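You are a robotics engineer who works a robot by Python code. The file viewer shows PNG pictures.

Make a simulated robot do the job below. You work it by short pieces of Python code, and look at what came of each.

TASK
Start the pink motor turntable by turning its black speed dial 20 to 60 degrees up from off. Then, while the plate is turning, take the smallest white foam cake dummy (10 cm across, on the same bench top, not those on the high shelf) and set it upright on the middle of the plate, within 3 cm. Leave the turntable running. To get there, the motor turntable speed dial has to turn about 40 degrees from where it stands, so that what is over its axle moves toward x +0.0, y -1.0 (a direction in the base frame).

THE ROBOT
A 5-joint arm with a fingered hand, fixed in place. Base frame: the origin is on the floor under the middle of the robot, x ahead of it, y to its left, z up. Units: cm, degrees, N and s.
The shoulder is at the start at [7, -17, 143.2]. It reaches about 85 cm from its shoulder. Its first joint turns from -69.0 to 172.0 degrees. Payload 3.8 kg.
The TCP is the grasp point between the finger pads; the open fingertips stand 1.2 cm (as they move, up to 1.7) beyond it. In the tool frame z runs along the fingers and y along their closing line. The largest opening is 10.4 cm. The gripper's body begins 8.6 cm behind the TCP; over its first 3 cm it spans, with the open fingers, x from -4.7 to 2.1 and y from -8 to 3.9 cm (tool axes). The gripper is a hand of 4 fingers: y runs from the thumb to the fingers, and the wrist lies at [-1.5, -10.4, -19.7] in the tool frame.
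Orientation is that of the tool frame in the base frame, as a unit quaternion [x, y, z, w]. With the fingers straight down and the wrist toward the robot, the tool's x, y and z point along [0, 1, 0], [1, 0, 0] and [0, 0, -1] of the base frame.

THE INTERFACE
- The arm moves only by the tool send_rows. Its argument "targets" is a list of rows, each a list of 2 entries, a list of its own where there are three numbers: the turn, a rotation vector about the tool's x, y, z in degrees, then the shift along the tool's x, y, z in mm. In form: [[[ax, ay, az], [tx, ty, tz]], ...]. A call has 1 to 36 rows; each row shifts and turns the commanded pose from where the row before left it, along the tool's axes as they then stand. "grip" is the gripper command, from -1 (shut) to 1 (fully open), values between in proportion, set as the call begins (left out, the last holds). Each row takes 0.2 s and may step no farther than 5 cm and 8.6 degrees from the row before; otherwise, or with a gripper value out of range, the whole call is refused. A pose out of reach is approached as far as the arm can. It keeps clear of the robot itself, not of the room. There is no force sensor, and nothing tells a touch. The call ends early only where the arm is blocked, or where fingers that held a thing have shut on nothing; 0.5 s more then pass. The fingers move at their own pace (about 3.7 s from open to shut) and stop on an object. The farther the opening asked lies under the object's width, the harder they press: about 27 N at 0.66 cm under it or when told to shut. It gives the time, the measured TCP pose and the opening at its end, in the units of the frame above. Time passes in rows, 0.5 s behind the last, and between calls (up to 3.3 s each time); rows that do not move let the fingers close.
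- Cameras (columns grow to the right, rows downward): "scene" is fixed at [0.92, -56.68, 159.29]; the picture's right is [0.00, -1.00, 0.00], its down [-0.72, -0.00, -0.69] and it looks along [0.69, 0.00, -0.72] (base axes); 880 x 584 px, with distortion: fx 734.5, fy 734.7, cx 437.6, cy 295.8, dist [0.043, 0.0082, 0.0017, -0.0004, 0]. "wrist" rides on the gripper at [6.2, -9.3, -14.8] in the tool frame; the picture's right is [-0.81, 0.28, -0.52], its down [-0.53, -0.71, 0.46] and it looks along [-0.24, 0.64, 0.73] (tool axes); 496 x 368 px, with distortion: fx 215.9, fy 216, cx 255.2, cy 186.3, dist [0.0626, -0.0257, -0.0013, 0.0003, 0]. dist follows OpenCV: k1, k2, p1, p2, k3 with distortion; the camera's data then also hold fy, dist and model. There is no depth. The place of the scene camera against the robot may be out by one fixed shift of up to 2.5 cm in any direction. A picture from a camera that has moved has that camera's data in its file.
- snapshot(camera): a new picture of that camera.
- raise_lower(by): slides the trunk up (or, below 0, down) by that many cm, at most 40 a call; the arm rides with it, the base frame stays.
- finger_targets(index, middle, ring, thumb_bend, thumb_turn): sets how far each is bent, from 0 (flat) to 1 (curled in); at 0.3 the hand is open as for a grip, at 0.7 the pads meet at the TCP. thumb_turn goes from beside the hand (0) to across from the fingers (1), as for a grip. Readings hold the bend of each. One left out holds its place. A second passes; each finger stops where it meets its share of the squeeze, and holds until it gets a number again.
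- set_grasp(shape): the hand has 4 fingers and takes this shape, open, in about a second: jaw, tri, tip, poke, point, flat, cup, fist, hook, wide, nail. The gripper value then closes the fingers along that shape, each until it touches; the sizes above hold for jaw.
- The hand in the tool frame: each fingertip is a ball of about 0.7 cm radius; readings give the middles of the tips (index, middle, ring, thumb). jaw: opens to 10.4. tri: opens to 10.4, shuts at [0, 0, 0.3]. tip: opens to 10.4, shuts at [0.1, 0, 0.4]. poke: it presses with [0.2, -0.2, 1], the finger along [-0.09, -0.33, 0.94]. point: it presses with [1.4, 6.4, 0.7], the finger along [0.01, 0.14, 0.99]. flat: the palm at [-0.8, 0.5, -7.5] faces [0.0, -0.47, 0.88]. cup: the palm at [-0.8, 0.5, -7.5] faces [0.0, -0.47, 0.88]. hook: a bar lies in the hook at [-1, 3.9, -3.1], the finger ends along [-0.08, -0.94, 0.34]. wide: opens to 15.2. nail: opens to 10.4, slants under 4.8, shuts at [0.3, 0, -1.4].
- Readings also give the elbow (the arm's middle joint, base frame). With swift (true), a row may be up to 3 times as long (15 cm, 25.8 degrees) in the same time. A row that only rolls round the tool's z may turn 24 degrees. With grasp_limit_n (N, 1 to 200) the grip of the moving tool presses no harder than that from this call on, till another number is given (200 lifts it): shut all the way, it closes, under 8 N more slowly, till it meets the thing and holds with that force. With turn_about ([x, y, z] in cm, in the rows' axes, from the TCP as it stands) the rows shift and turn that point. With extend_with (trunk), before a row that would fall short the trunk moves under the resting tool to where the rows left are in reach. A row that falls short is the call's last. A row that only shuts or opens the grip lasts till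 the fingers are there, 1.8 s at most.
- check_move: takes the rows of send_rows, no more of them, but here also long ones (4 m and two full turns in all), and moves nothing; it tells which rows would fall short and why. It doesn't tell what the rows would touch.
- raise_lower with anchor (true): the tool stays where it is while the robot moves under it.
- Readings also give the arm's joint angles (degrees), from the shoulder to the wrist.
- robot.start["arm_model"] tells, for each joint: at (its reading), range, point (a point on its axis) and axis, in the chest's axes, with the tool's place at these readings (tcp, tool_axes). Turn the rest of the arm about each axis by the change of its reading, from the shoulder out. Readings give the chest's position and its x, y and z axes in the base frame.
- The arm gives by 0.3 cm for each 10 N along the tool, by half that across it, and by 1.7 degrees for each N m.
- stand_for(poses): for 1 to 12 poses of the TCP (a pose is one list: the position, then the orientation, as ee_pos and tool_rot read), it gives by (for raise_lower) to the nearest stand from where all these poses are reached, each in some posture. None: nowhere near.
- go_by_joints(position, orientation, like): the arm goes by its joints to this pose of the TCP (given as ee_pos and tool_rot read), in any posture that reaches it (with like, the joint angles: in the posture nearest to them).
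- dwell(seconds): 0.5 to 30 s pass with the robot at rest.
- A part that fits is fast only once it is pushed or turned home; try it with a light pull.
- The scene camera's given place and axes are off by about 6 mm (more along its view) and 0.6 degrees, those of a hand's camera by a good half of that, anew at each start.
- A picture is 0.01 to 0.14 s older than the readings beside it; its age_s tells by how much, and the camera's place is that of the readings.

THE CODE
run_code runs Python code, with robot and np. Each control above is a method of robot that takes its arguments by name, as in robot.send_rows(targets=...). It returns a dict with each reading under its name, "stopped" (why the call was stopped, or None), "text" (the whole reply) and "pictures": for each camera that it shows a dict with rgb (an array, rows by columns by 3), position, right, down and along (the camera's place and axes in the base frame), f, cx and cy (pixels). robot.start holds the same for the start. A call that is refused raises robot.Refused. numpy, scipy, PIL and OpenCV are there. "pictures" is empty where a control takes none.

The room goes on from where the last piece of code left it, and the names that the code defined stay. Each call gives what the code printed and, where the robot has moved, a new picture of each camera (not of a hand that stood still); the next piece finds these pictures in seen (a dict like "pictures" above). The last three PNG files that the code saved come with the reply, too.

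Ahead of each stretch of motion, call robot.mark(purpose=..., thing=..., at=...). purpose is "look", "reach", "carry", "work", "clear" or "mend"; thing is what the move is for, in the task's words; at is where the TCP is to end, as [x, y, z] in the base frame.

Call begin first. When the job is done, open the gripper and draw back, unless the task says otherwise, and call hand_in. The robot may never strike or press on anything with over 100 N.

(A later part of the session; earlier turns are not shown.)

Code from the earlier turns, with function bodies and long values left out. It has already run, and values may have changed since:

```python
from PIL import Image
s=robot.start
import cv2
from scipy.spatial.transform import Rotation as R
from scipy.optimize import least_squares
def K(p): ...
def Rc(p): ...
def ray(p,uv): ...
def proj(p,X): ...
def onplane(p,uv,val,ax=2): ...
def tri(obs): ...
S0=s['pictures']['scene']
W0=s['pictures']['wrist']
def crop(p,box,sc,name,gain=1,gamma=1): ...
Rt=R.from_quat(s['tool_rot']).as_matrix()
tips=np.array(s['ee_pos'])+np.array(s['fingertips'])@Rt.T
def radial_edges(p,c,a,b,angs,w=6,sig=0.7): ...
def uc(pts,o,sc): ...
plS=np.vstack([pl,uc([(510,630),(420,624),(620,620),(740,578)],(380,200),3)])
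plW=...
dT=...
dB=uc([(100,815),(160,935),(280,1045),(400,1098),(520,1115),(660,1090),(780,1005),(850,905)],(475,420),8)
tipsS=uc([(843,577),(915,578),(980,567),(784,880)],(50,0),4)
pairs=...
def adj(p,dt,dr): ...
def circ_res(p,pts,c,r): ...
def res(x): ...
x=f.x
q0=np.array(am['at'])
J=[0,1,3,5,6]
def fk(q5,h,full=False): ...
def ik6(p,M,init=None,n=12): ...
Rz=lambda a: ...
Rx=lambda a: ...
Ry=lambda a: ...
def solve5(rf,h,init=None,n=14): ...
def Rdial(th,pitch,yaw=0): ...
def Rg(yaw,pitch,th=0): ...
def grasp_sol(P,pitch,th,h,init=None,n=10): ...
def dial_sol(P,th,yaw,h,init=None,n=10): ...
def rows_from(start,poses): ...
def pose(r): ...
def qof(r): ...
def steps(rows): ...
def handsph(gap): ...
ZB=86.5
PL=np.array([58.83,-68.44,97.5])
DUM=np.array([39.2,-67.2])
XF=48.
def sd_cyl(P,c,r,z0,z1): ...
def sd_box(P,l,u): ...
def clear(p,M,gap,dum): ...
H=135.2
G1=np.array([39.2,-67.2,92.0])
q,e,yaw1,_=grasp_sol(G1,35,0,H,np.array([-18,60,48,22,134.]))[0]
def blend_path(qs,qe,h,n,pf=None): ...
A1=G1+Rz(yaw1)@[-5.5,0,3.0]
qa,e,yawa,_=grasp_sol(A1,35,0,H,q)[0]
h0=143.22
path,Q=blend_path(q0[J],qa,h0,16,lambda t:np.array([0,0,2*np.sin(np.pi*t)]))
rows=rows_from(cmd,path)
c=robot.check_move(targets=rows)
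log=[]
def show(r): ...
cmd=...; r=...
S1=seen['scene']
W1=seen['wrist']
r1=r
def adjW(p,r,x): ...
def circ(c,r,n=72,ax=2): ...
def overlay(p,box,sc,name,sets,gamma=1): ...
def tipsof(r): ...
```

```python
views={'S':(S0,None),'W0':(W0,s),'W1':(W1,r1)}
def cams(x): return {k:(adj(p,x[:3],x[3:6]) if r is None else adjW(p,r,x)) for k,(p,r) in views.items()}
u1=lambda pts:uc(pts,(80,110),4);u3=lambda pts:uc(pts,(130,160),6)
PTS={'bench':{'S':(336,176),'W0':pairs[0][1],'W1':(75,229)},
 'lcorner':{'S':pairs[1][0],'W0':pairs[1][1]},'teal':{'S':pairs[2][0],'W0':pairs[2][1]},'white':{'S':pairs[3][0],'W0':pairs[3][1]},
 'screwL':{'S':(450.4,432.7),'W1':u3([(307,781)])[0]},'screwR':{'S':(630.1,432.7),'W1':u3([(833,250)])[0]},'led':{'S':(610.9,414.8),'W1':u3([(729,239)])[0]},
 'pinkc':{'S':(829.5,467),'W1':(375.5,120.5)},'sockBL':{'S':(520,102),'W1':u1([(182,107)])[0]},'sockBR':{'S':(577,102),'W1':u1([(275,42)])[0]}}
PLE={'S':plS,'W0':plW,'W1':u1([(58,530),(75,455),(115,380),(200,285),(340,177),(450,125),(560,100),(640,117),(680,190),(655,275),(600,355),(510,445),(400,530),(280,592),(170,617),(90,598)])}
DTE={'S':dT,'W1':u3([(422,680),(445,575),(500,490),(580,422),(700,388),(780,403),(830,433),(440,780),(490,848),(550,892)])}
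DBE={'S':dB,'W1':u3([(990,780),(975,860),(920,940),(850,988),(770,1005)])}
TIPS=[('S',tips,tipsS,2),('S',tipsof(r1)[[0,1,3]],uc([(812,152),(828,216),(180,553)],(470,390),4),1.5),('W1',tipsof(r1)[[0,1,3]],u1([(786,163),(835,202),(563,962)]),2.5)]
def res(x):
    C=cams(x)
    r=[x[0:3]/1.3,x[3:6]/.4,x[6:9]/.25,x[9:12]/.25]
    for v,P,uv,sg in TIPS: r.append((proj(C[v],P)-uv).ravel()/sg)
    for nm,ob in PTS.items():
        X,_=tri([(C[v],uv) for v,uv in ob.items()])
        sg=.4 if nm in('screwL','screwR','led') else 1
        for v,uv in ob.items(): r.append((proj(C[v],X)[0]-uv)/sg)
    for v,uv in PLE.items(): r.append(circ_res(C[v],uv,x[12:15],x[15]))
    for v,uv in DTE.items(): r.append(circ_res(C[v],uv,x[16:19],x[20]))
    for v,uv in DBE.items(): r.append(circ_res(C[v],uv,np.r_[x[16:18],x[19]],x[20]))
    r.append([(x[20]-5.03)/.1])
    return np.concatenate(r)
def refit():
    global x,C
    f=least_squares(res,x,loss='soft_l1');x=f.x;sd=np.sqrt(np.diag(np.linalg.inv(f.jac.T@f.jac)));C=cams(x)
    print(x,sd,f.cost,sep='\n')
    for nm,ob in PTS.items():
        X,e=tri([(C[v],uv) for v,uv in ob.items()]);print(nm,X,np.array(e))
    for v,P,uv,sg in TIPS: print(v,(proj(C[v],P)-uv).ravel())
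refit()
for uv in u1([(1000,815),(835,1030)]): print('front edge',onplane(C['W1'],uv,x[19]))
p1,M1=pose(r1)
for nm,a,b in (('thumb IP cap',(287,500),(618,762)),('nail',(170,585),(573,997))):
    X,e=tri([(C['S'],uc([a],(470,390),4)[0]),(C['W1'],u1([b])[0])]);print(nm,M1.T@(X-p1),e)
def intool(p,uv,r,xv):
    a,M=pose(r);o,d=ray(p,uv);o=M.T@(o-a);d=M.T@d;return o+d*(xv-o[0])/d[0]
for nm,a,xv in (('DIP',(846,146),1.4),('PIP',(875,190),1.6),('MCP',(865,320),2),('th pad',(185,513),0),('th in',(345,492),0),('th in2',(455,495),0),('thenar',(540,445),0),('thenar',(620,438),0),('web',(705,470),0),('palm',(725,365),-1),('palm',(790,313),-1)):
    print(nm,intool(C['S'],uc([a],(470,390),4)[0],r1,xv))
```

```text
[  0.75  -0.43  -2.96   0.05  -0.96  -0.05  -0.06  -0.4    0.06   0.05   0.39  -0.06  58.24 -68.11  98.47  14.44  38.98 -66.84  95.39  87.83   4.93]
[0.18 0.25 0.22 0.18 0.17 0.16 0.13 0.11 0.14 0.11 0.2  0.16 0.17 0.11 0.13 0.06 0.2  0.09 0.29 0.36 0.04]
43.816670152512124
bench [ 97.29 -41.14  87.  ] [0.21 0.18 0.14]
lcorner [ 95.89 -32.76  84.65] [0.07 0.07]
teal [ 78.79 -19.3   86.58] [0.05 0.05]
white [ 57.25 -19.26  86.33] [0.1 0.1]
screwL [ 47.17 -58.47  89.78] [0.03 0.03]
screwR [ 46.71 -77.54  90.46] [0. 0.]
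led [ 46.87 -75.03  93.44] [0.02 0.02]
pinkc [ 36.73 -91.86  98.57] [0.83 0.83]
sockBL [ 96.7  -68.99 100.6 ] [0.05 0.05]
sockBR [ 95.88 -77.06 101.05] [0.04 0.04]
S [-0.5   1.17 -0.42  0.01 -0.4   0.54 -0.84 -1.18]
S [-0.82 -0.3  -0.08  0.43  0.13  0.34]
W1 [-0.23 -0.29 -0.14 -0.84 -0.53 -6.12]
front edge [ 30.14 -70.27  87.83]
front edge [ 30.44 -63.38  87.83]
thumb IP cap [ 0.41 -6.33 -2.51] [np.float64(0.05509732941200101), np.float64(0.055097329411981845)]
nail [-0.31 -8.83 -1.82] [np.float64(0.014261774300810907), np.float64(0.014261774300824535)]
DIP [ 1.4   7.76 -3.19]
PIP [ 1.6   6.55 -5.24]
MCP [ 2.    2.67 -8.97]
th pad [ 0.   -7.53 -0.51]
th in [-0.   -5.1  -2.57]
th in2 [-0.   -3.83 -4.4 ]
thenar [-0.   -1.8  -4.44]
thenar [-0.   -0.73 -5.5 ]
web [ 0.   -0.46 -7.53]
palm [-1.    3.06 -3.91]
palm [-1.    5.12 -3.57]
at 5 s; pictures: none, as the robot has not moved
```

```python
PTS.pop('pinkc')
TIPS[2]=('W1',tipsof(r1)[[0,1]],u1([(786,163),(835,202)]),1.2)
refit()
for uv in u1([(1000,815),(835,1030)]): print('front edge',onplane(C['W1'],uv,x[19]))
overlay(C['W1'],(40,80,330,368),4,'c1.png',[circ(x[12:15],x[15]),circ(x[16:19],x[20]),circ(np.r_[x[16:18],x[19]],x[20]),tipsof(r1)])
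```

```text
[  0.73  -0.41  -2.91   0.05  -0.94  -0.03  -0.18  -0.37   0.16   0.08   0.34  -0.1   58.13 -68.06  98.57  14.42  38.9  -66.8   95.49  87.93   4.92]
[0.18 0.24 0.22 0.18 0.17 0.15 0.14 0.11 0.13 0.11 0.21 0.16 0.18 0.11 0.14 0.05 0.21 0.09 0.28 0.36 0.04]
23.5875959254283
bench [ 97.21 -41.12  87.1 ] [0.19 0.16 0.16]
lcorner [ 95.93 -32.71  84.63] [0.03 0.03]
teal [ 78.88 -19.18  86.46] [0.05 0.05]
white [ 57.2  -19.2   86.35] [0.08 0.08]
screwL [ 47.05 -58.43  89.92] [0.02 0.02]
screwR [ 46.73 -77.54  90.41] [0.01 0.01]
led [ 46.87 -75.02  93.42] [0.01 0.01]
sockBL [ 96.52 -68.96 100.71] [0.02 0.02]
sockBR [ 95.7  -77.02 101.16] [0. 0.]
S [-0.05  1.18  0.02  0.01  0.03  0.56 -0.36 -1.2 ]
S [-0.7  -0.35  0.04  0.36  0.34  0.16]
W1 [-0.39 -0.18 -0.38 -0.81]
front edge [ 30.03 -70.2   87.93]
front edge [ 30.33 -63.31  87.93]
at 5 s; pictures: c1.png
```

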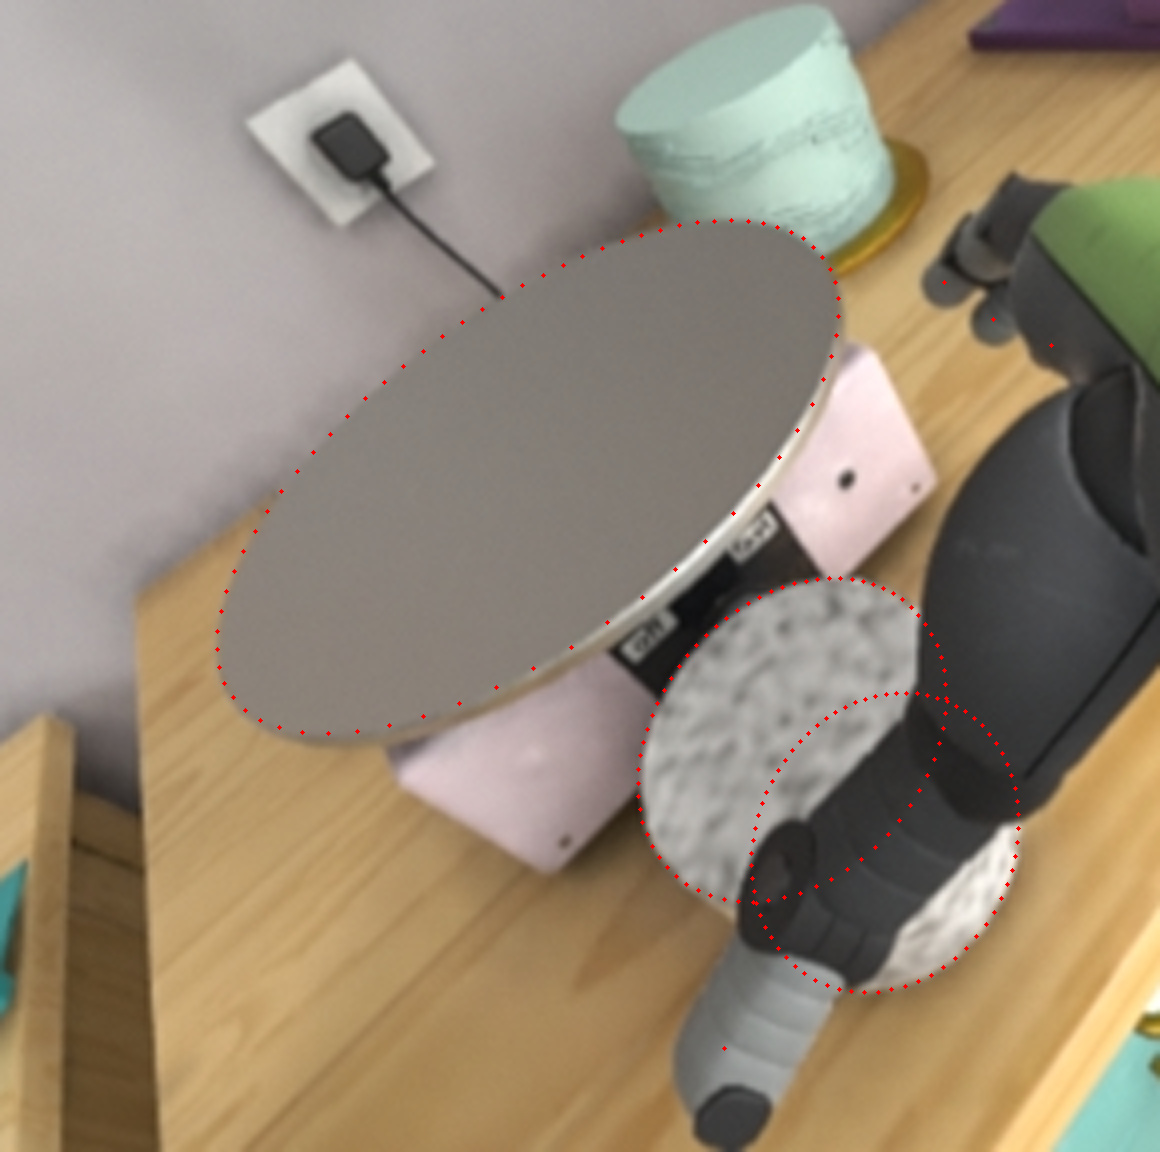

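```python
W1b=robot.snapshot(camera='wrist');print({k:v for k,v in W1b.items() if k!='pictures'});W1b=W1b['pictures']['wrist']
print(W1b['position'],W1['position'],W1b['along']*100,W1['along']*100)
g=lambda p:cv2.cvtColor(p['rgb'][100:300,60:260],cv2.COLOR_RGB2GRAY).astype(np.float32)
print(cv2.phaseCorrelate(g(W1),g(W1b)))
r=robot.raise_lower(by=-6.2);show(r);r2=r
```

```text
{'stopped': None, 'text': 'taken', 'taken': ''}
[ 22.11 -66.01 116.64] [ 22.11 -66.01 116.64] [ 72.2  -31.37 -61.68] [ 72.2  -31.37 -61.68]
((0.00721443203677552, 0.006452416169750563), 1.0063182113647462)
time_s: 5.9
ee_pos: [34.36, -69.47, 97.01]
tool_rot: [0.855, 0.237, 0.445, -0.125]
finger_gap: 15.18
shape: wide
bend: [0.14, 0.16, 0.13, 0.0, 1.0]
fingertips: [[0.58, 8.18, -1.44], [-1.14, 8.34, -1.29], [-2.82, 8.41, -1.63], [-0.04, -8.31, -1.54]]
joint angles: [-23.0, 64.9, 0.0, 39.0, 0.0, 39.8, 137.1]
elbow: [4.27, -47.79, 122.75]
trunk travel left (down, up): [-82.2, 11.8]
chest position: [-0.09, 0.04, 136.86]
chest axes: [[1.0, 0.0, 0.0], [0.0, 1.0, 0.0001], [0.0, -0.0001, 1.0]]
stopped None
at 6 s; pictures: scene, wrist
```

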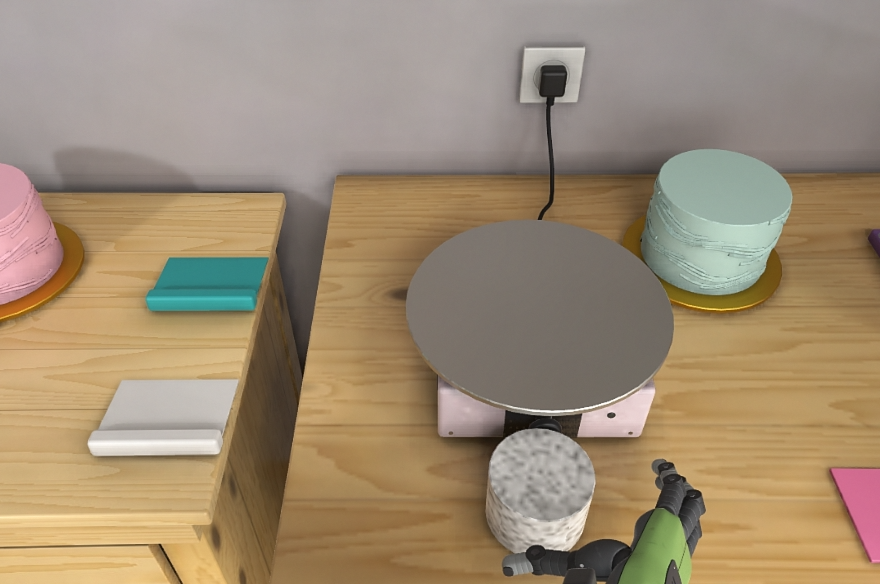

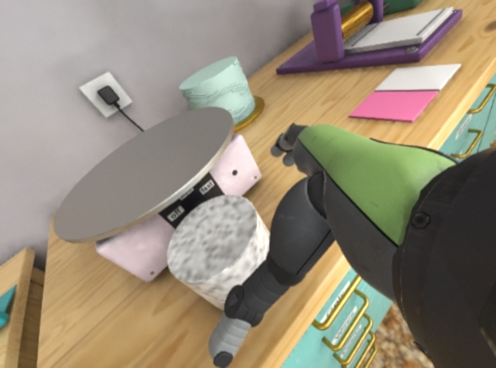

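```python
W2=seen['wrist'];S2=seen['scene'];views['W2']=(W2,r2);C=cams(x)
overlay(C['W2'],(40,80,300,330),4,'c1.png',[circ(x[12:15],x[15]),circ(x[16:19],x[20]),circ(np.r_[x[16:18],x[19]],x[20]),[[47.05,-58.43,89.92],[46.73,-77.54,90.41],[46.87,-75.02,93.42]]])
crop(W2,(110,135,280,315),6,'c3.png',1,.8)
```

```text
at 6 s; pictures: c1.png, c3.png
```

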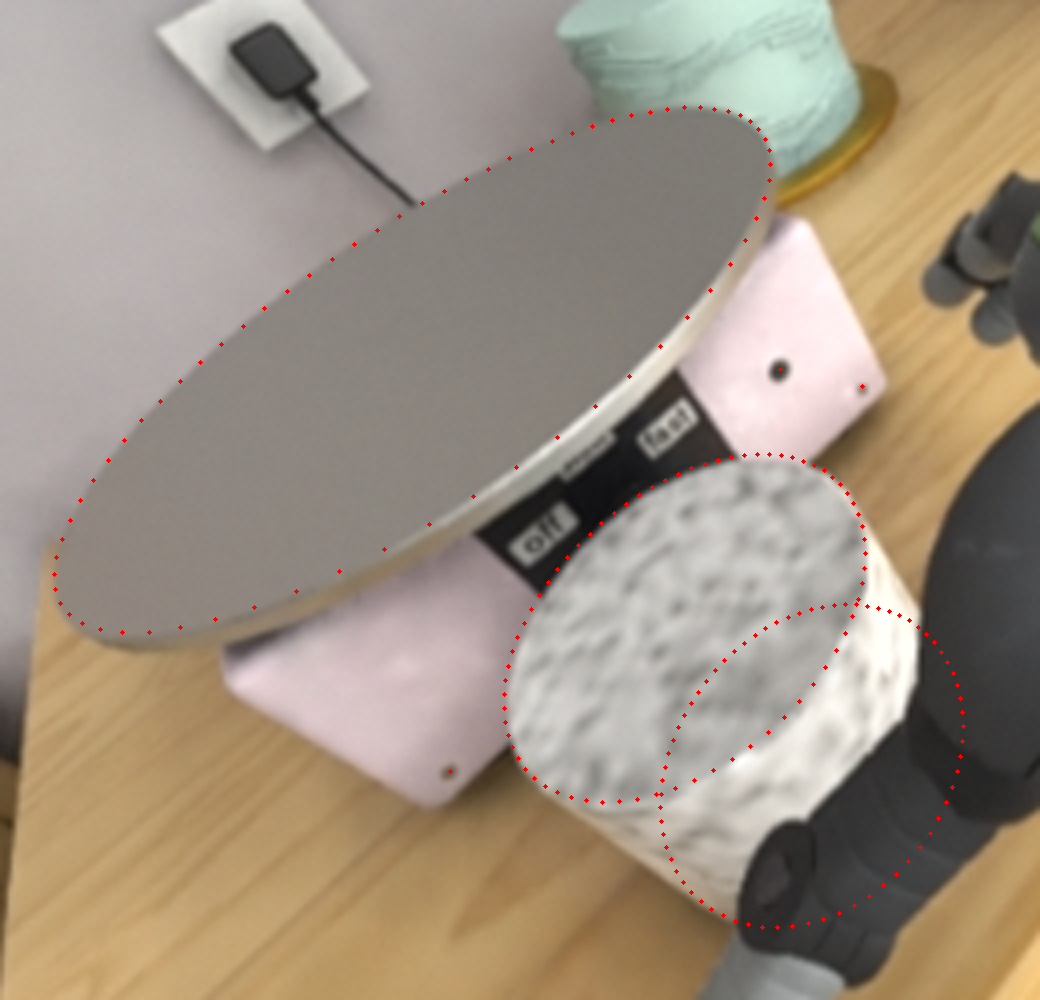

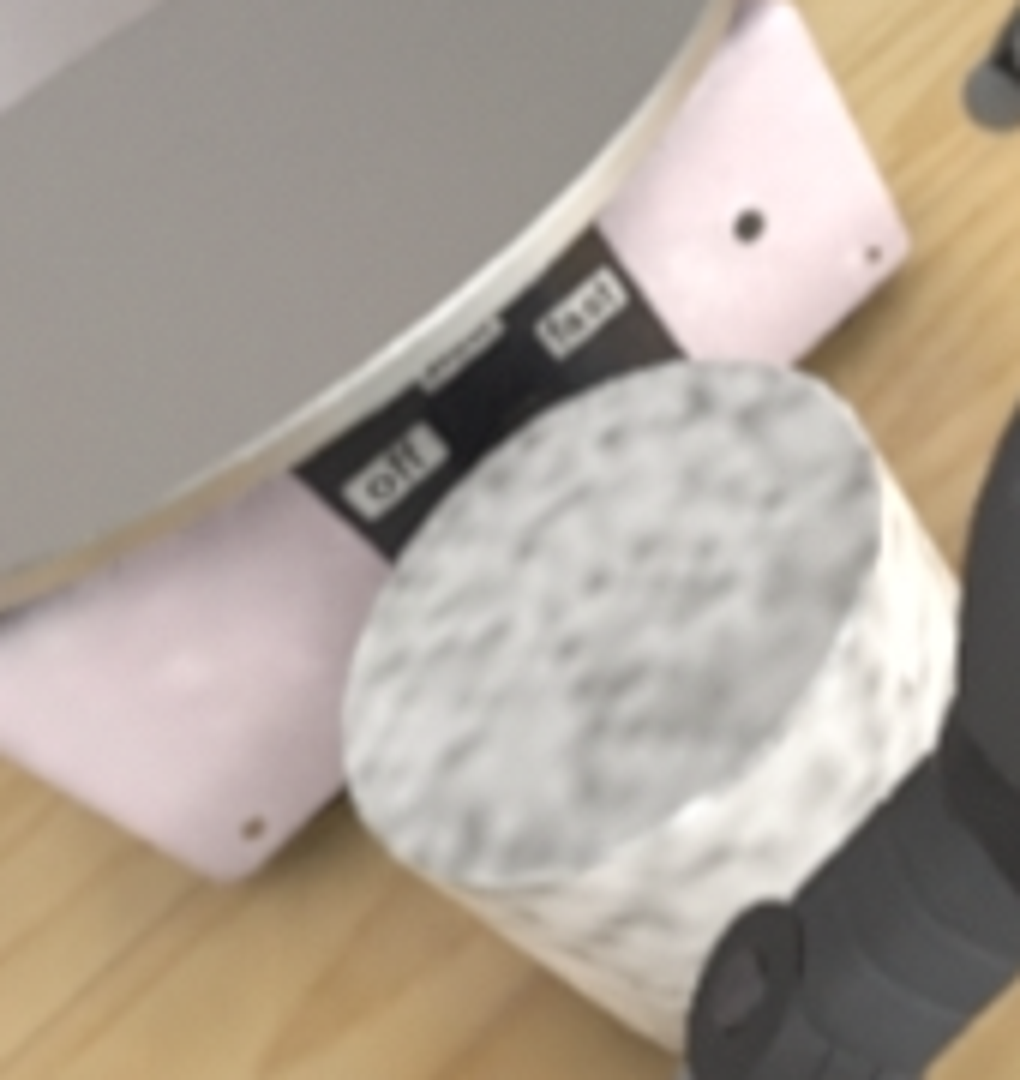

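```python
u2=lambda pts:uc(pts,(110,135),6)
PTS['screwL']['W2']=u2([(252,827)])[0];PTS['screwR']['W2']=u2([(873,254)])[0];PTS['led']['W2']=u2([(748,226)])[0]
DTE['W2']=u2([(345,700),(365,610),(430,510),(520,425),(620,373),(720,360),(810,378),(880,500),(830,650),(720,790),(600,865),(500,885)])
refit()
ZB=87.8;PL=x[12:15].copy();DUM=x[16:18].copy();XF=46.9;H=137.0
def handsph(gap):
    sp=[]
    y=gap/2+.7; zt=.9-.088*(y-3.2)**2
    def seg(a,b,r1,r2,n=5):
        for t in np.linspace(0,1,n): sp.append(np.r_[np.array(a)*(1-t)+np.array(b)*t,r1*(1-t)+r2*t])
    for xx in (.7,-1.1,-2.9):
        mid=[xx,np.interp(y,[.7,5.9,8.3],[3.3,5.6,6.8]),np.interp(y,[.7,5.9,8.3],[-2.6,-3.5,-4.5])]
        seg([xx,y,zt],mid,.75,.95);seg(mid,[xx*1.15,3,-7.3],.95,1.3)
        seg([xx*.8-.3,2,-8],[xx*.6-.5,-3,-13],1.9,2.4)
    ip=[0,-np.interp(y,[.7,5.9,8.3],[1,4.8,6.4]),np.interp(y,[.7,5.9,8.3],[-1.5,-1.4,-2.6])]
    seg([0,-y,zt],ip,.8,.95,3);seg(ip,[0,-2.8,-6.5],.95,1.2);seg([0,-2.8,-6.5],[0,-3,-9],1.9,1.9,2)
    seg([-1.5,-6.5,-14.5],[-1.5,-10.4,-19.7],4.2,4.2,3)
    sp.append([6.6,-10.2,-15.8,2.6])
    return np.array(sp)
def clear(p,M,gap,dum):
    sp=handsph(gap);P=p+sp[:,:3]@M.T;r=sp[:,3]
    return np.array([(P[:,2]-ZB-r).min(),(sd_cyl(P,PL,14.5,PL[2]-.9,PL[2])-r).min(),(sd_box(P,[XF,-79.2,ZB],[70,-57.1,97.5])-r).min(),(sd_cyl(P,dum,5.0,ZB,ZB+7.6)-r).min()])
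OFF=np.array([.7,-.6,0])   # dummy axis from the TCP, in the yawed level frame
def hold_sol(Pc,h,init,pitch=35,off=OFF):
    G=Rg(0,pitch);up=G[2];ot=G.T@off
    q,e=solve5(lambda p,M:np.r_[p+M@ot-Pc,30*(M[2]-up)],h,init)[0]
    return q,e
cur=pose(r2);q=qof(r2)
Pa=cur[0]+cur[1]@Rg(0,35).T@OFF;Pb=np.r_[DUM,92.9]
path=[]
for k in range(1,8):
    u=k/7;t=1-(1-u)**1.6
    q,e=hold_sol(Pa+(Pb-Pa)*t,H,q);path.append(fk(q,H));print(path[-1][0],q,round(e,2),clear(*path[-1],15.2,DUM))
rows=rows_from(cur,path);print(steps(rows))
c=robot.check_move(targets=rows);print(c['text'])
if 'every row is in reach' in c:
    robot.mark(purpose='reach',thing='white foam cake dummy that blocks the speed dial',at=[float(v) for v in path[-1][0]])
    r=robot.send_rows(targets=rows);show(r)
    Z=[[0,0,0],[0,0,0]]
    r=robot.send_rows(targets=[Z],grip=-1,grasp_limit_n=8);show(r);r3=r
```

```text
[  0.76  -0.41  -2.93   0.05  -0.93  -0.03  -0.09  -0.34   0.21   0.09   0.47  -0.23  58.13 -68.06  98.56  14.41  38.94 -66.79  95.41  87.89   4.94]
[0.17 0.24 0.22 0.17 0.16 0.16 0.13 0.11 0.13 0.1  0.2  0.16 0.18 0.11 0.13 0.05 0.15 0.08 0.18 0.25 0.03]
28.787987575626488
bench [ 97.02 -41.16  87.19] [0.2  0.16 0.15]
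lcorner [ 95.67 -32.79  84.81] [0.03 0.03]
teal [ 78.93 -19.19  86.41] [0.03 0.03]
white [ 57.25 -19.16  86.28] [0.07 0.07]
screwL [ 46.97 -58.44  90.04] [0.03 0.03 0.02]
screwR [ 46.95 -77.63  90.12] [0.02 0.05 0.03]
led [ 46.9  -75.02  93.38] [0.02 0.01 0.03]
sockBL [ 96.63 -68.97 100.62] [0.02 0.02]
sockBR [ 95.86 -77.05 101.04] [0. 0.]
S [-0.11  1.02 -0.03 -0.14 -0.02  0.4  -0.42 -1.32]
S [-0.53 -0.4   0.21  0.32  0.46  0.19]
W1 [-0.62  0.1  -0.58 -0.55]
[ 35.16 -68.84  96.11] [-22.24  63.68  40.98  36.58 136.13] 0.0 [5.98 5.91 7.47 3.75]
[ 35.89 -68.26  95.3 ] [-21.6   62.64  42.72  33.73 135.44] 0.0 [5.17 5.24 6.87 2.9 ]
[ 36.54 -67.75  94.58] [-20.94  61.64  44.18  31.16 134.77] 0.0 [4.45 4.78 6.35 2.21]
[ 37.09 -67.31  93.96] [-20.3   60.73  45.34  28.95 134.15] 0.0 [3.83 4.5  5.92 1.65]
[ 37.55 -66.95  93.45] [-19.71  59.94  46.23  27.15 133.6 ] 0.0 [3.32 4.37 5.57 1.09]
[ 37.88 -66.69  93.08] [-19.25  59.34  46.83  25.85 133.17] 0.0 [2.95 4.33 5.31 0.61]
[ 38.05 -66.56  92.9 ] [-19.01  59.03  47.11  25.21 132.95] 0.0 [2.77 4.33 5.19 0.38]
(np.float64(1.0373160880500394), np.float64(13.633173106429838))
every row is in reach
fingertips at the last pose, as now bent (base frame): [[40.8, -74.3, 94.1], [40.1, -74.7, 92.6], [38.9, -75.4, 91.5], [33.3, -59.5, 93.6]]
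time_s: 7.6
ee_pos: [37.98, -66.47, 92.65]
tool_rot: [0.864, 0.197, 0.451, -0.101]
finger_gap: 15.18
shape: wide
bend: [0.14, 0.16, 0.13, 0.0, 1.0]
fingertips: [[0.58, 8.18, -1.44], [-1.14, 8.34, -1.29], [-2.82, 8.41, -1.63], [-0.04, -8.31, -1.54]]
joint angles: [-18.6, 58.5, 0.0, 46.6, 0.0, 25.5, 132.2]
elbow: [4.29, -45.65, 119.53]
joints allow a turn about the tool's z of: [0.0, -10.0]
trunk travel left (down, up): [-82.2, 11.8]
chest position: [0.06, -0.02, 137.15]
chest axes: [[1.0, 0.0, 0.0], [0.0, 1.0, 0.0003], [0.0, -0.0003, 1.0]]
stopped None
time_s: 10.5
ee_pos: [37.98, -66.49, 92.66]
tool_rot: [0.865, 0.198, 0.451, -0.1]
finger_gap: 9.06
shape: wide
bend: [0.36, 0.37, 0.42, 0.17, 0.98]
fingertips: [[0.64, 5.03, 0.4], [-1.11, 4.79, 0.45], [-2.69, 4.49, -0.11], [0.02, -5.91, 0.17]]
joint angles: [-18.6, 58.6, 0.0, 46.6, 0.0, 25.5, 132.2]
elbow: [4.29, -45.65, 119.53]
joints allow a turn about the tool's z of: [0.0, -10.0]
trunk travel left (down, up): [-82.2, 11.8]
chest position: [0.05, -0.03, 137.15]
chest axes: [[1.0, 0.0, 0.0], [0.0, 1.0, 0.0004], [0.0, -0.0004, 1.0]]
stopped None
at 11 s; pictures: scene, wrist
```

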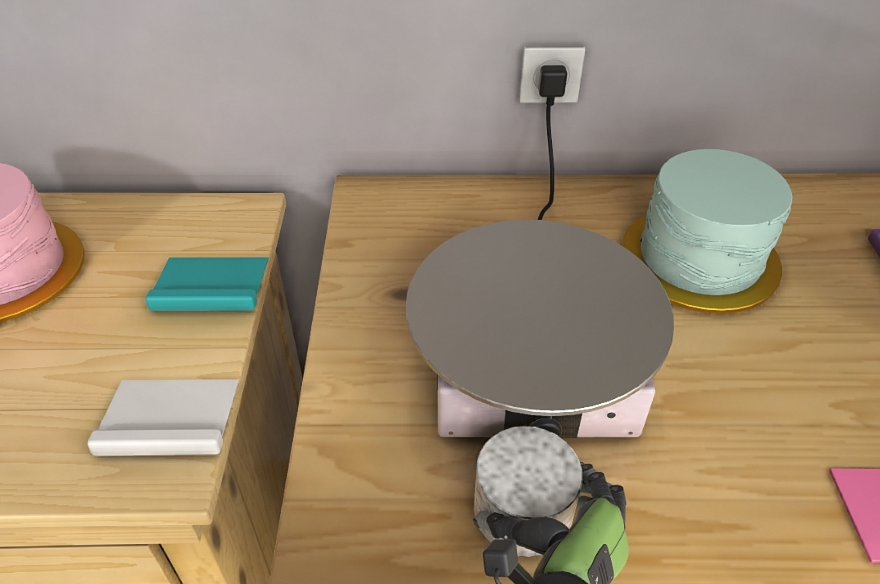

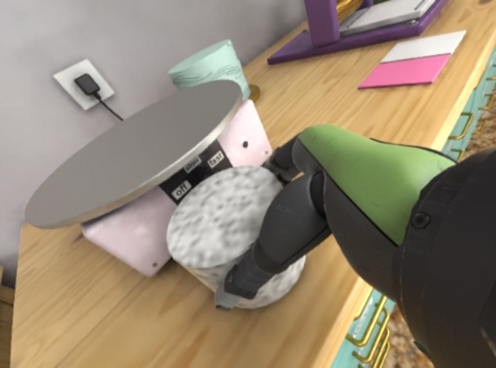

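```python
W3=seen['wrist'];S3=seen['scene'];views['W3']=(W3,r3);C=cams(x)
AS=lambda p:adj(p,x[:3],x[3:6])
crop(S3,(455,405,635,584),6,'c1.png',1,.8)
crop(W3,(150,140,330,320),6,'c2.png',1,.8)
```

```text
at 11 s; pictures: c1.png, c2.png
```

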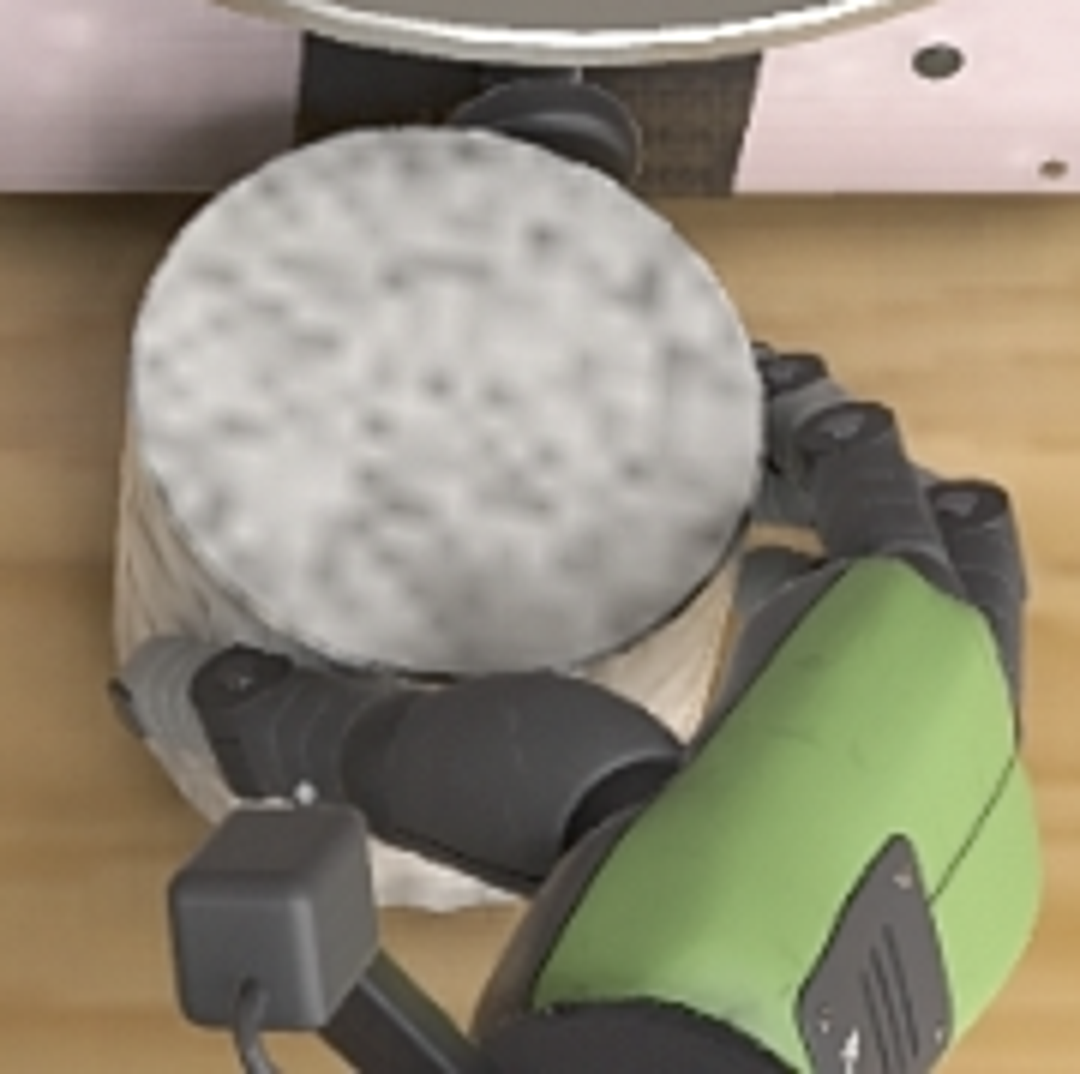

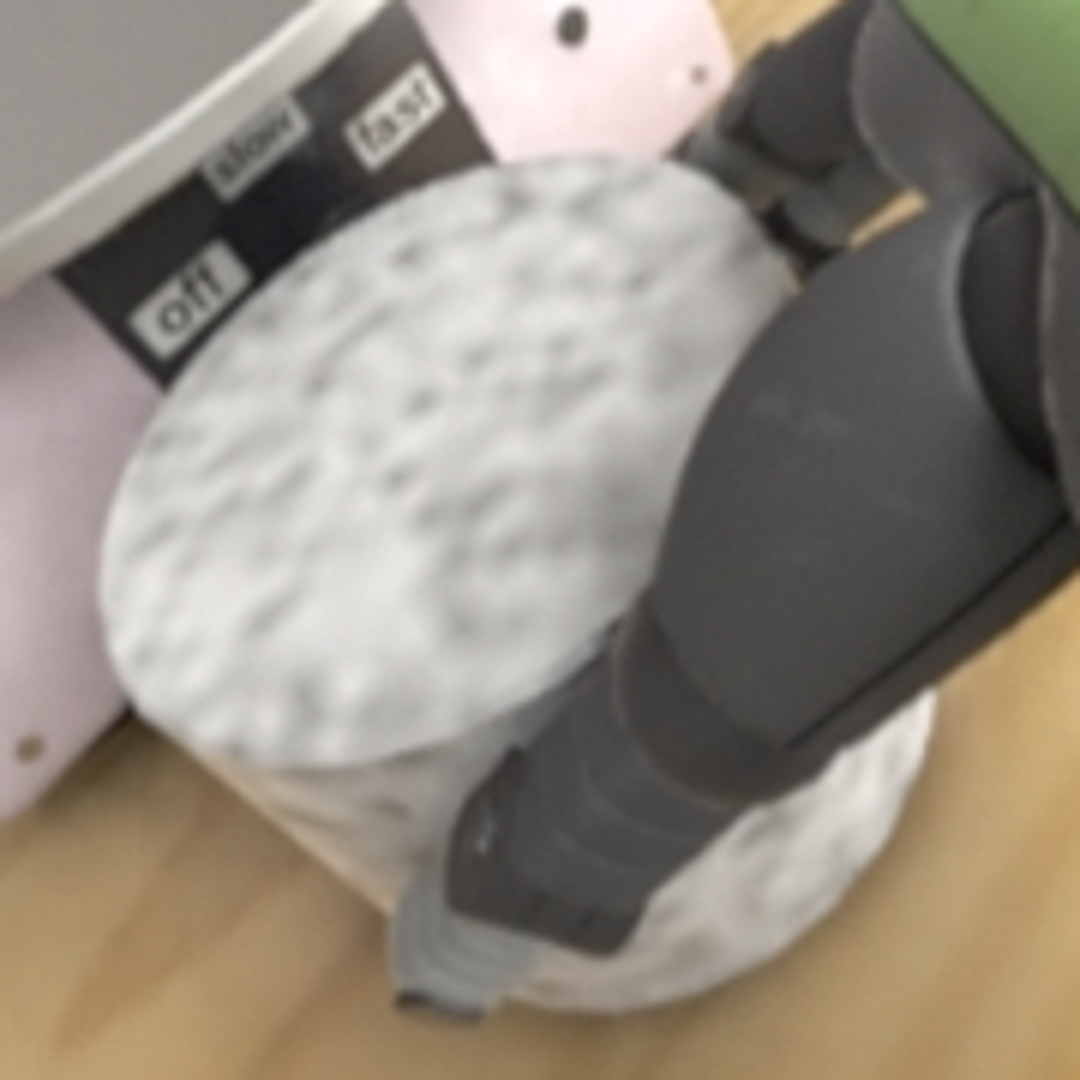

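```python
def cyl_fit(obsT,obsB,c0,rad=4.95,hh=7.55):
    def rr(v):
        n=R.from_rotvec(np.radians([v[3],v[4],0])).apply([0,0,1]);out=[]
        for obs,cc in((obsT,v[:3]),(obsB,v[:3]-n*hh)):
            for p,uvs in obs:
                for uv in uvs:
                    o,d=ray(p,uv);t=(cc-o)@n/(d@n);out.append((np.linalg.norm(o+t*d-cc)-rad)*p['f']/t)
        return np.array(out)
    f=least_squares(rr,np.r_[c0,0,0]);return f.x,np.sqrt(np.mean(f.fun**2))
a=lambda p:uc(p,(455,405),6);b=lambda p:uc(p,(150,140),6)
v,e=cyl_fit([(C['S'],a([(420,127),(280,160),(180,232),(133,370),(175,525),(270,630),(700,598),(762,430),(720,295),(620,190)])),(C['W3'],b([(100,570),(125,465),(200,350),(300,252),(400,195),(560,153),(680,165),(780,250),(140,715),(300,768),(470,727)]))],[(C['S'],a([(430,910),(180,790)])),(C['W3'],b([(935,710),(890,830),(800,930),(700,992),(580,1012)]))],[39,-65.7,95.4]);print(v,e)
PTS['screwL']['W3']=b([(30,748)])[0];PTS['screwR']['W3']=b([(698,74)])[0];PTS['led']['W3']=b([(572,26)])[0]
cur=pose(r3);q=qof(r3)
def held_sol(Pc,h,init,ot,up):
    return solve5(lambda p,M:np.r_[p+M@ot-Pc,30*(M[2]-up)],h,init)[0]
Pa=np.r_[v[:2],cur[0][2]];ot=cur[1].T@(Pa-cur[0]);up=cur[1][2].copy();print(ot,up)
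Pb=np.array([38.8,-51.3,Pa[2]+.05])
path=[];N=14
for k in range(1,N+1):
    u=k/N;t=3*u*u-2*u**3
    P=Pa+(Pb-Pa)*t+np.array([-.5*np.sin(np.pi*u),0,1.1*min(1,1.7*np.sin(np.pi*u))])
    q,e=held_sol(P,H,q,ot,up);path.append(fk(q,H));print(P,q,round(e,2),clear(*path[-1],10,P))
print(clear(*path[-1],15,P))
rows=rows_from(cur,path);print(steps(rows))
c=robot.check_move(targets=rows);print(c['text'])
if 'every row is in reach' in c and np.abs(v[3:]).max()<4:
    robot.mark(purpose='carry',thing='white foam cake dummy, aside to free the speed dial',at=[float(v) for v in path[-1][0]])
    r=robot.send_rows(targets=rows);show(r);r4=r;print(path[-1][0])
```

```text
[ 39.18 -65.61  95.31   0.38  -1.93] 0.7074369396857502
[ 0.84 -0.27  1.2 ] [ 0.82  0.01 -0.57]
[ 39.06 -65.4   93.08] [-19.41  59.29  46.95  26.66 132.47] 0.0 [ 1.98  4.29  5.07 -0.84]
[ 38.94 -64.82  93.47] [-20.53  60.04  47.71  28.09 132.54] 0.0 [ 2.38  3.86  5.   -0.84]
[ 38.82 -63.92  93.77] [-21.76  60.68  48.76  29.62 132.3 ] 0.0 [ 2.67  3.49  4.88 -0.84]
[ 38.72 -62.78  93.77] [-22.86  60.93  50.03  30.82 131.63] 0.0 [ 2.68  3.35  4.76 -0.84]
[ 38.62 -61.44  93.77] [-24.08  61.2   51.63  31.94 130.84] 0.0 [ 2.68  3.24  4.61 -0.84]
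[ 38.54 -59.98  93.78] [-25.35  61.5   53.51  32.86 129.98] 0.0 [ 2.69  3.21  4.44 -0.84]
[ 38.49 -58.46  93.78] [-26.62  61.79  55.58  33.52 129.1 ] 0.0 [ 2.69  3.25  4.26 -0.84]
[ 38.46 -56.93  93.79] [-27.82  62.07  57.76  33.89 128.22] 0.0 [ 2.7   3.4   4.07 -0.84]
[ 38.46 -55.47  93.8 ] [-28.91  62.32  59.95  33.96 127.4 ] 0.0 [ 2.7   3.66  3.88 -0.84]
[ 38.48 -54.14  93.8 ] [-29.85  62.53  62.04  33.78 126.67] 0.0 [ 2.71  3.94  3.71 -0.84]
[ 38.53 -52.99  93.8 ] [-30.6   62.69  63.9   33.42 126.07] 0.0 [ 2.71  4.26  3.54 -0.84]
[ 38.6  -52.09  93.52] [-30.92  62.27  65.4   32.44 125.39] 0.0 [ 2.42  4.62  3.48 -0.84]
[ 38.69 -51.51  93.13] [-30.91  61.58  66.41  31.27 124.8 ] 0.0 [ 2.03  4.95  3.53 -0.84]
[ 38.8  -51.3   92.71] [-30.61  60.78  66.8   30.16 124.4 ] 0.0 [ 1.62  5.17  3.53 -0.84]
[2.58 3.65 2.29 0.57]
(np.float64(2.740095774436438), np.float64(14.844125468491246))
every row is in reach
fingertips at the last pose, as now bent (base frame): [[42.4, -55.4, 93.1], [41.6, -56.0, 91.7], [40.5, -56.7, 90.7], [33.7, -48.6, 92.7]]
time_s: 14.2
ee_pos: [38.16, -52.57, 92.68]
tool_rot: [0.804, 0.373, 0.421, -0.194]
finger_gap: 8.67
shape: wide
bend: [0.38, 0.4, 0.43, 0.34, 0.98]
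fingertips: [[0.48, 4.85, 0.41], [-1.13, 4.56, 0.37], [-2.78, 4.27, -0.02], [0.0, -5.71, 0.18]]
joint angles: [-30.7, 61.1, 0.0, 66.8, 0.0, 30.4, 125.0]
elbow: [0.89, -46.52, 121.58]
joints allow a turn about the tool's z of: [10.0, 0.0]
trunk travel left (down, up): [-82.2, 11.8]
chest position: [-0.03, -0.04, 136.83]
chest axes: [[1.0, 0.0, 0.0], [0.0, 1.0, 0.0003], [0.0, -0.0003, 1.0]]
stopped None
[ 38.06 -52.59  92.71]
at 14 s; pictures: scene, wrist
```

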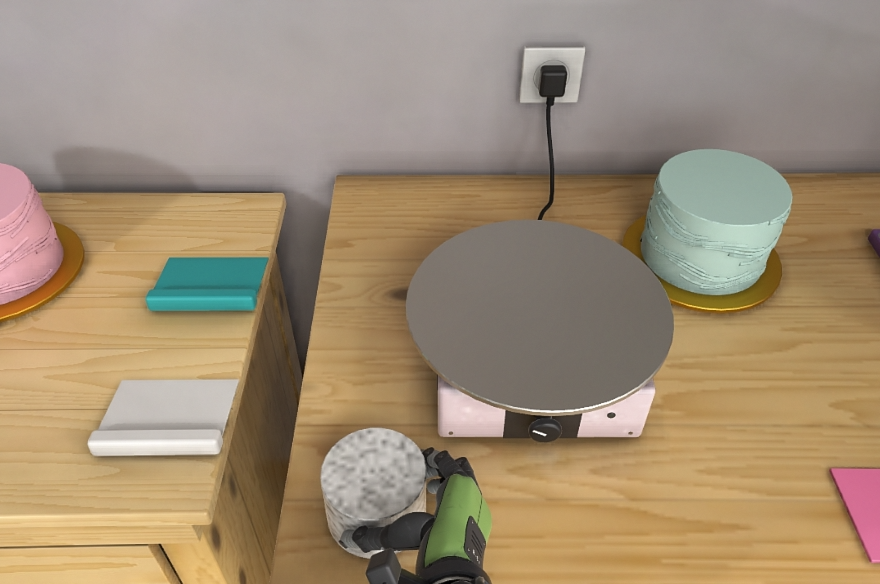

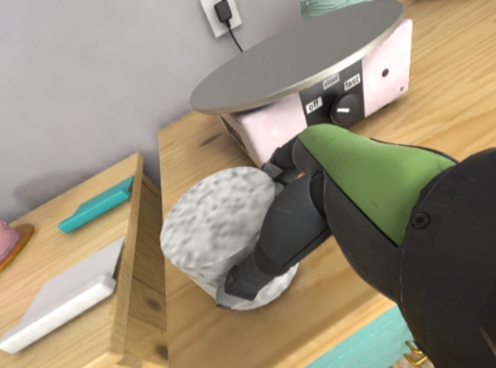

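```python
W4=seen['wrist'];S4=seen['scene'];views['W4']=(W4,r4);C=cams(x)
crop(S4,(500,400,590,455),12,'c1.png',1,.5)
crop(W4,(295,45,415,135),10,'c2.png',1,.5)
p,M=pose(r4);d=p+M@ot;print(d)
overlay(C['W4'],(140,140,330,330),5,'c3.png',[circ(np.r_[d[:2],95.35],4.95),circ(np.r_[d[:2],87.85],4.95)])
```

```text
[ 38.9  -51.28  92.69]
at 14 s; pictures: c1.png, c2.png, c3.png
```

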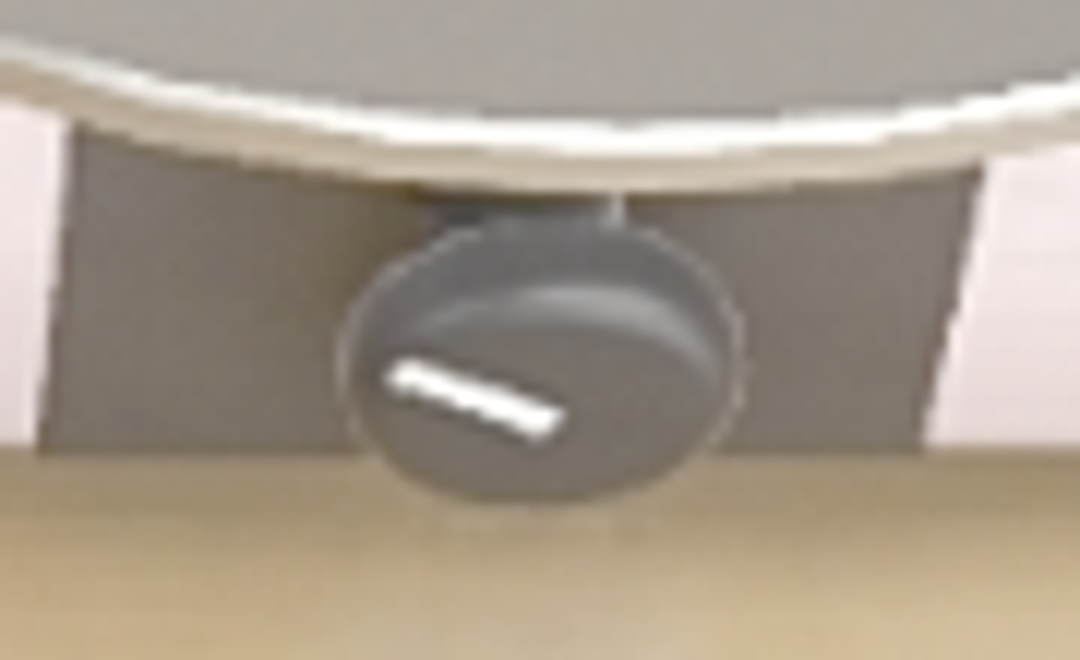

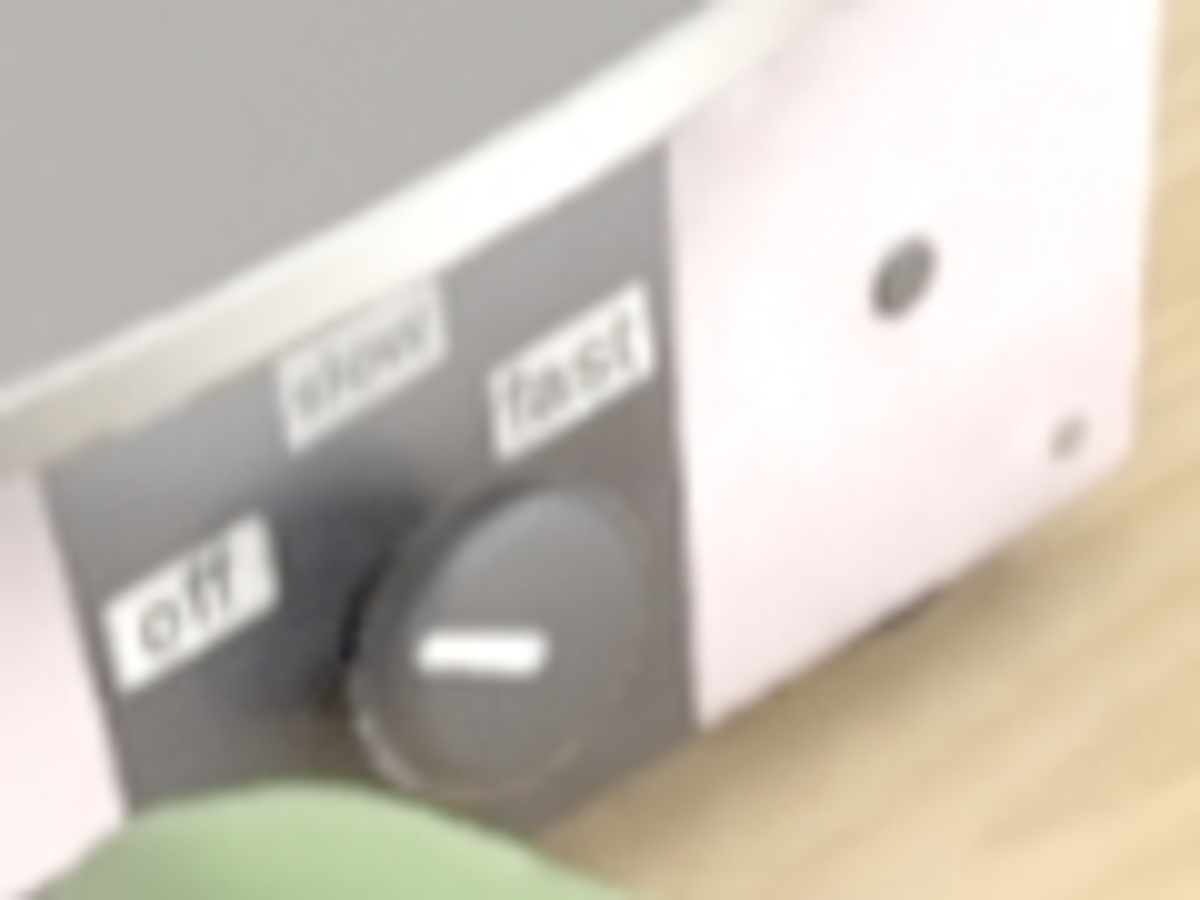

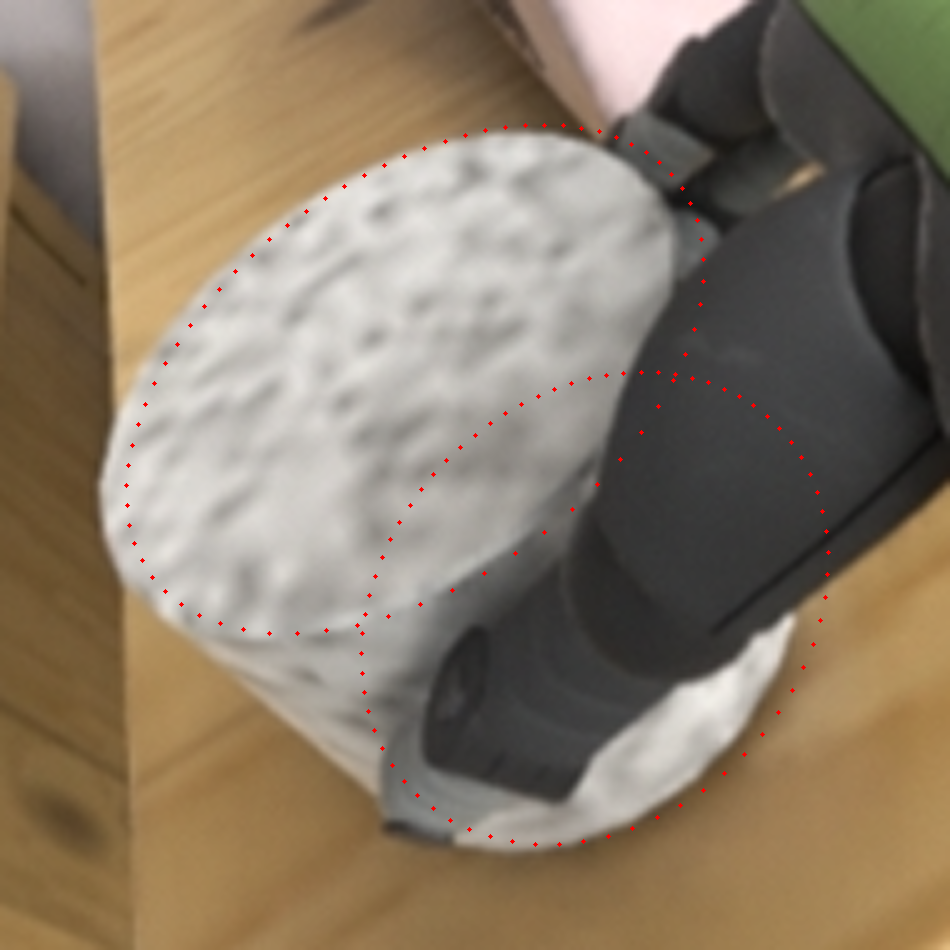

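```python
a=lambda p:uc(p,(500,400),12);b=lambda p:uc(p,(295,45),10)
PTS['screwR']['W4']=b([(1068,437)])[0];PTS['led']['W4']=b([(903,278)])[0]
PTS['ptr_out']={'S':a([(398,370)])[0],'W4':b([(418,650)])[0]};PTS['ptr_in']={'S':a([(553,425)])[0],'W4':b([(548,653)])[0]}
PTS['panelBR']={'S':a([(922,448)])[0],'W4':b([(700,730)])[0]}
refit()
def sil_res(p,uvs,P):
    hull=cv2.convexHull(proj(p,P).astype(np.float32))
    return np.array([cv2.pointPolygonTest(hull,(float(u),float(v)),True) for u,v in uvs])
def knob(v): return np.vstack([circ([v[0],v[2],v[3]],v[4]-.28,ax=0),circ([v[0]+.25,v[2],v[3]],v[4]-.03,ax=0),circ([v[1],v[2],v[3]],v[4],ax=0)])
sS=a([(345,370),(375,290),(450,235),(545,217),(640,232),(715,290),(738,355),(715,432),(640,485),(530,505),(430,485),(368,435)])
sW=b([(350,680),(365,600),(430,520),(480,487),(560,478),(630,505),(655,580),(640,680),(590,760),(500,805),(390,778)])
f=least_squares(lambda v:np.r_[sil_res(C['S'],sS,knob(v)),sil_res(C['W4'],sW,knob(v))],[44.2,45.3,-68,93,1.7],diff_step=None,jac=lambda v:np.array([(np.r_[sil_res(C['S'],sS,knob(v+d)),sil_res(C['W4'],sW,knob(v+d))]-np.r_[sil_res(C['S'],sS,knob(v-d)),sil_res(C['W4'],sW,knob(v-d))])/.02 for d in .01*np.eye(5)]).T)
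KN=f.x;print(KN,f.fun)
def ptr_angle(p,uo,ui,xx):
    d=onplane(p,uo,xx,0)-onplane(p,ui,xx,0);return np.degrees(np.arctan2(-d[1],d[2]))
for v in('S','W4'): print(ptr_angle(C[v],PTS['ptr_out'][v],PTS['ptr_in'][v],KN[0]))
for uv in b([(192,605),(365,362),(570,372)]): print(onplane(C['W4'],uv,46.85,0))
overlay(AS(S4),(500,400,590,455),12,'c1.png',[knob(KN)],.5);overlay(C['W4'],(295,45,415,135),10,'c2.png',[knob(KN)],.5)
```

```text
[  0.77  -0.4   -2.96   0.02  -0.95  -0.01   0.01  -0.44   0.23   0.2    0.55  -0.27  58.19 -68.09  98.51  14.42  39.03 -66.85  95.28  87.77   4.95]
[0.17 0.22 0.21 0.17 0.16 0.14 0.09 0.11 0.13 0.1  0.16 0.14 0.17 0.11 0.13 0.05 0.14 0.08 0.18 0.25 0.03]
36.33403998244136
bench [ 96.9  -41.19  87.28] [0.2  0.16 0.16]
lcorner [ 95.61 -32.83  84.86] [0.02 0.02]
teal [ 79.09 -19.15  86.24] [0.02 0.02]
white [ 57.33 -19.13  86.14] [0.06 0.06]
screwL [ 47.02 -58.45  89.98] [0.02 0.05 0.02 0.06]
screwR [ 47.18 -77.72  89.89] [0.05 0.07 0.04 0.13 0.01]
led [ 47.06 -75.09  93.23] [0.03 0.05 0.02 0.1  0.01]
sockBL [ 96.69 -68.99 100.6 ] [0. 0.]
sockBR [ 95.98 -77.08 100.99] [0.01 0.01]
ptr_out [ 44.77 -66.7   93.72] [0.04 0.04]
ptr_in [ 44.72 -68.13  92.9 ] [0.03 0.03]
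panelBR [ 47.21 -72.1   88.94] [0. 0.]
S [-0.2   0.87 -0.11 -0.28 -0.09  0.27 -0.58 -1.47]
S [-0.63 -0.13  0.09  0.61  0.21  0.4 ]
W1 [-1.34 -0.   -1.22 -0.65]
[ 44.82  45.7  -68.11  92.85   1.7 ] [ 0.05  0.71 -0.07 -0.1   0.29  1.16  0.37  0.75  0.85  0.91  0.6   0.73 -0.48 -0.94 -0.12  0.06 -0.2  -0.75 -0.53 -1.1  -1.56 -0.58 -0.21]
-59.954459115765765
-59.538463334648995
[ 46.85 -65.38  94.52]
[ 46.85 -67.94  95.94]
[ 46.85 -70.43  94.55]
at 14 s; pictures: c1.png, c2.png
```

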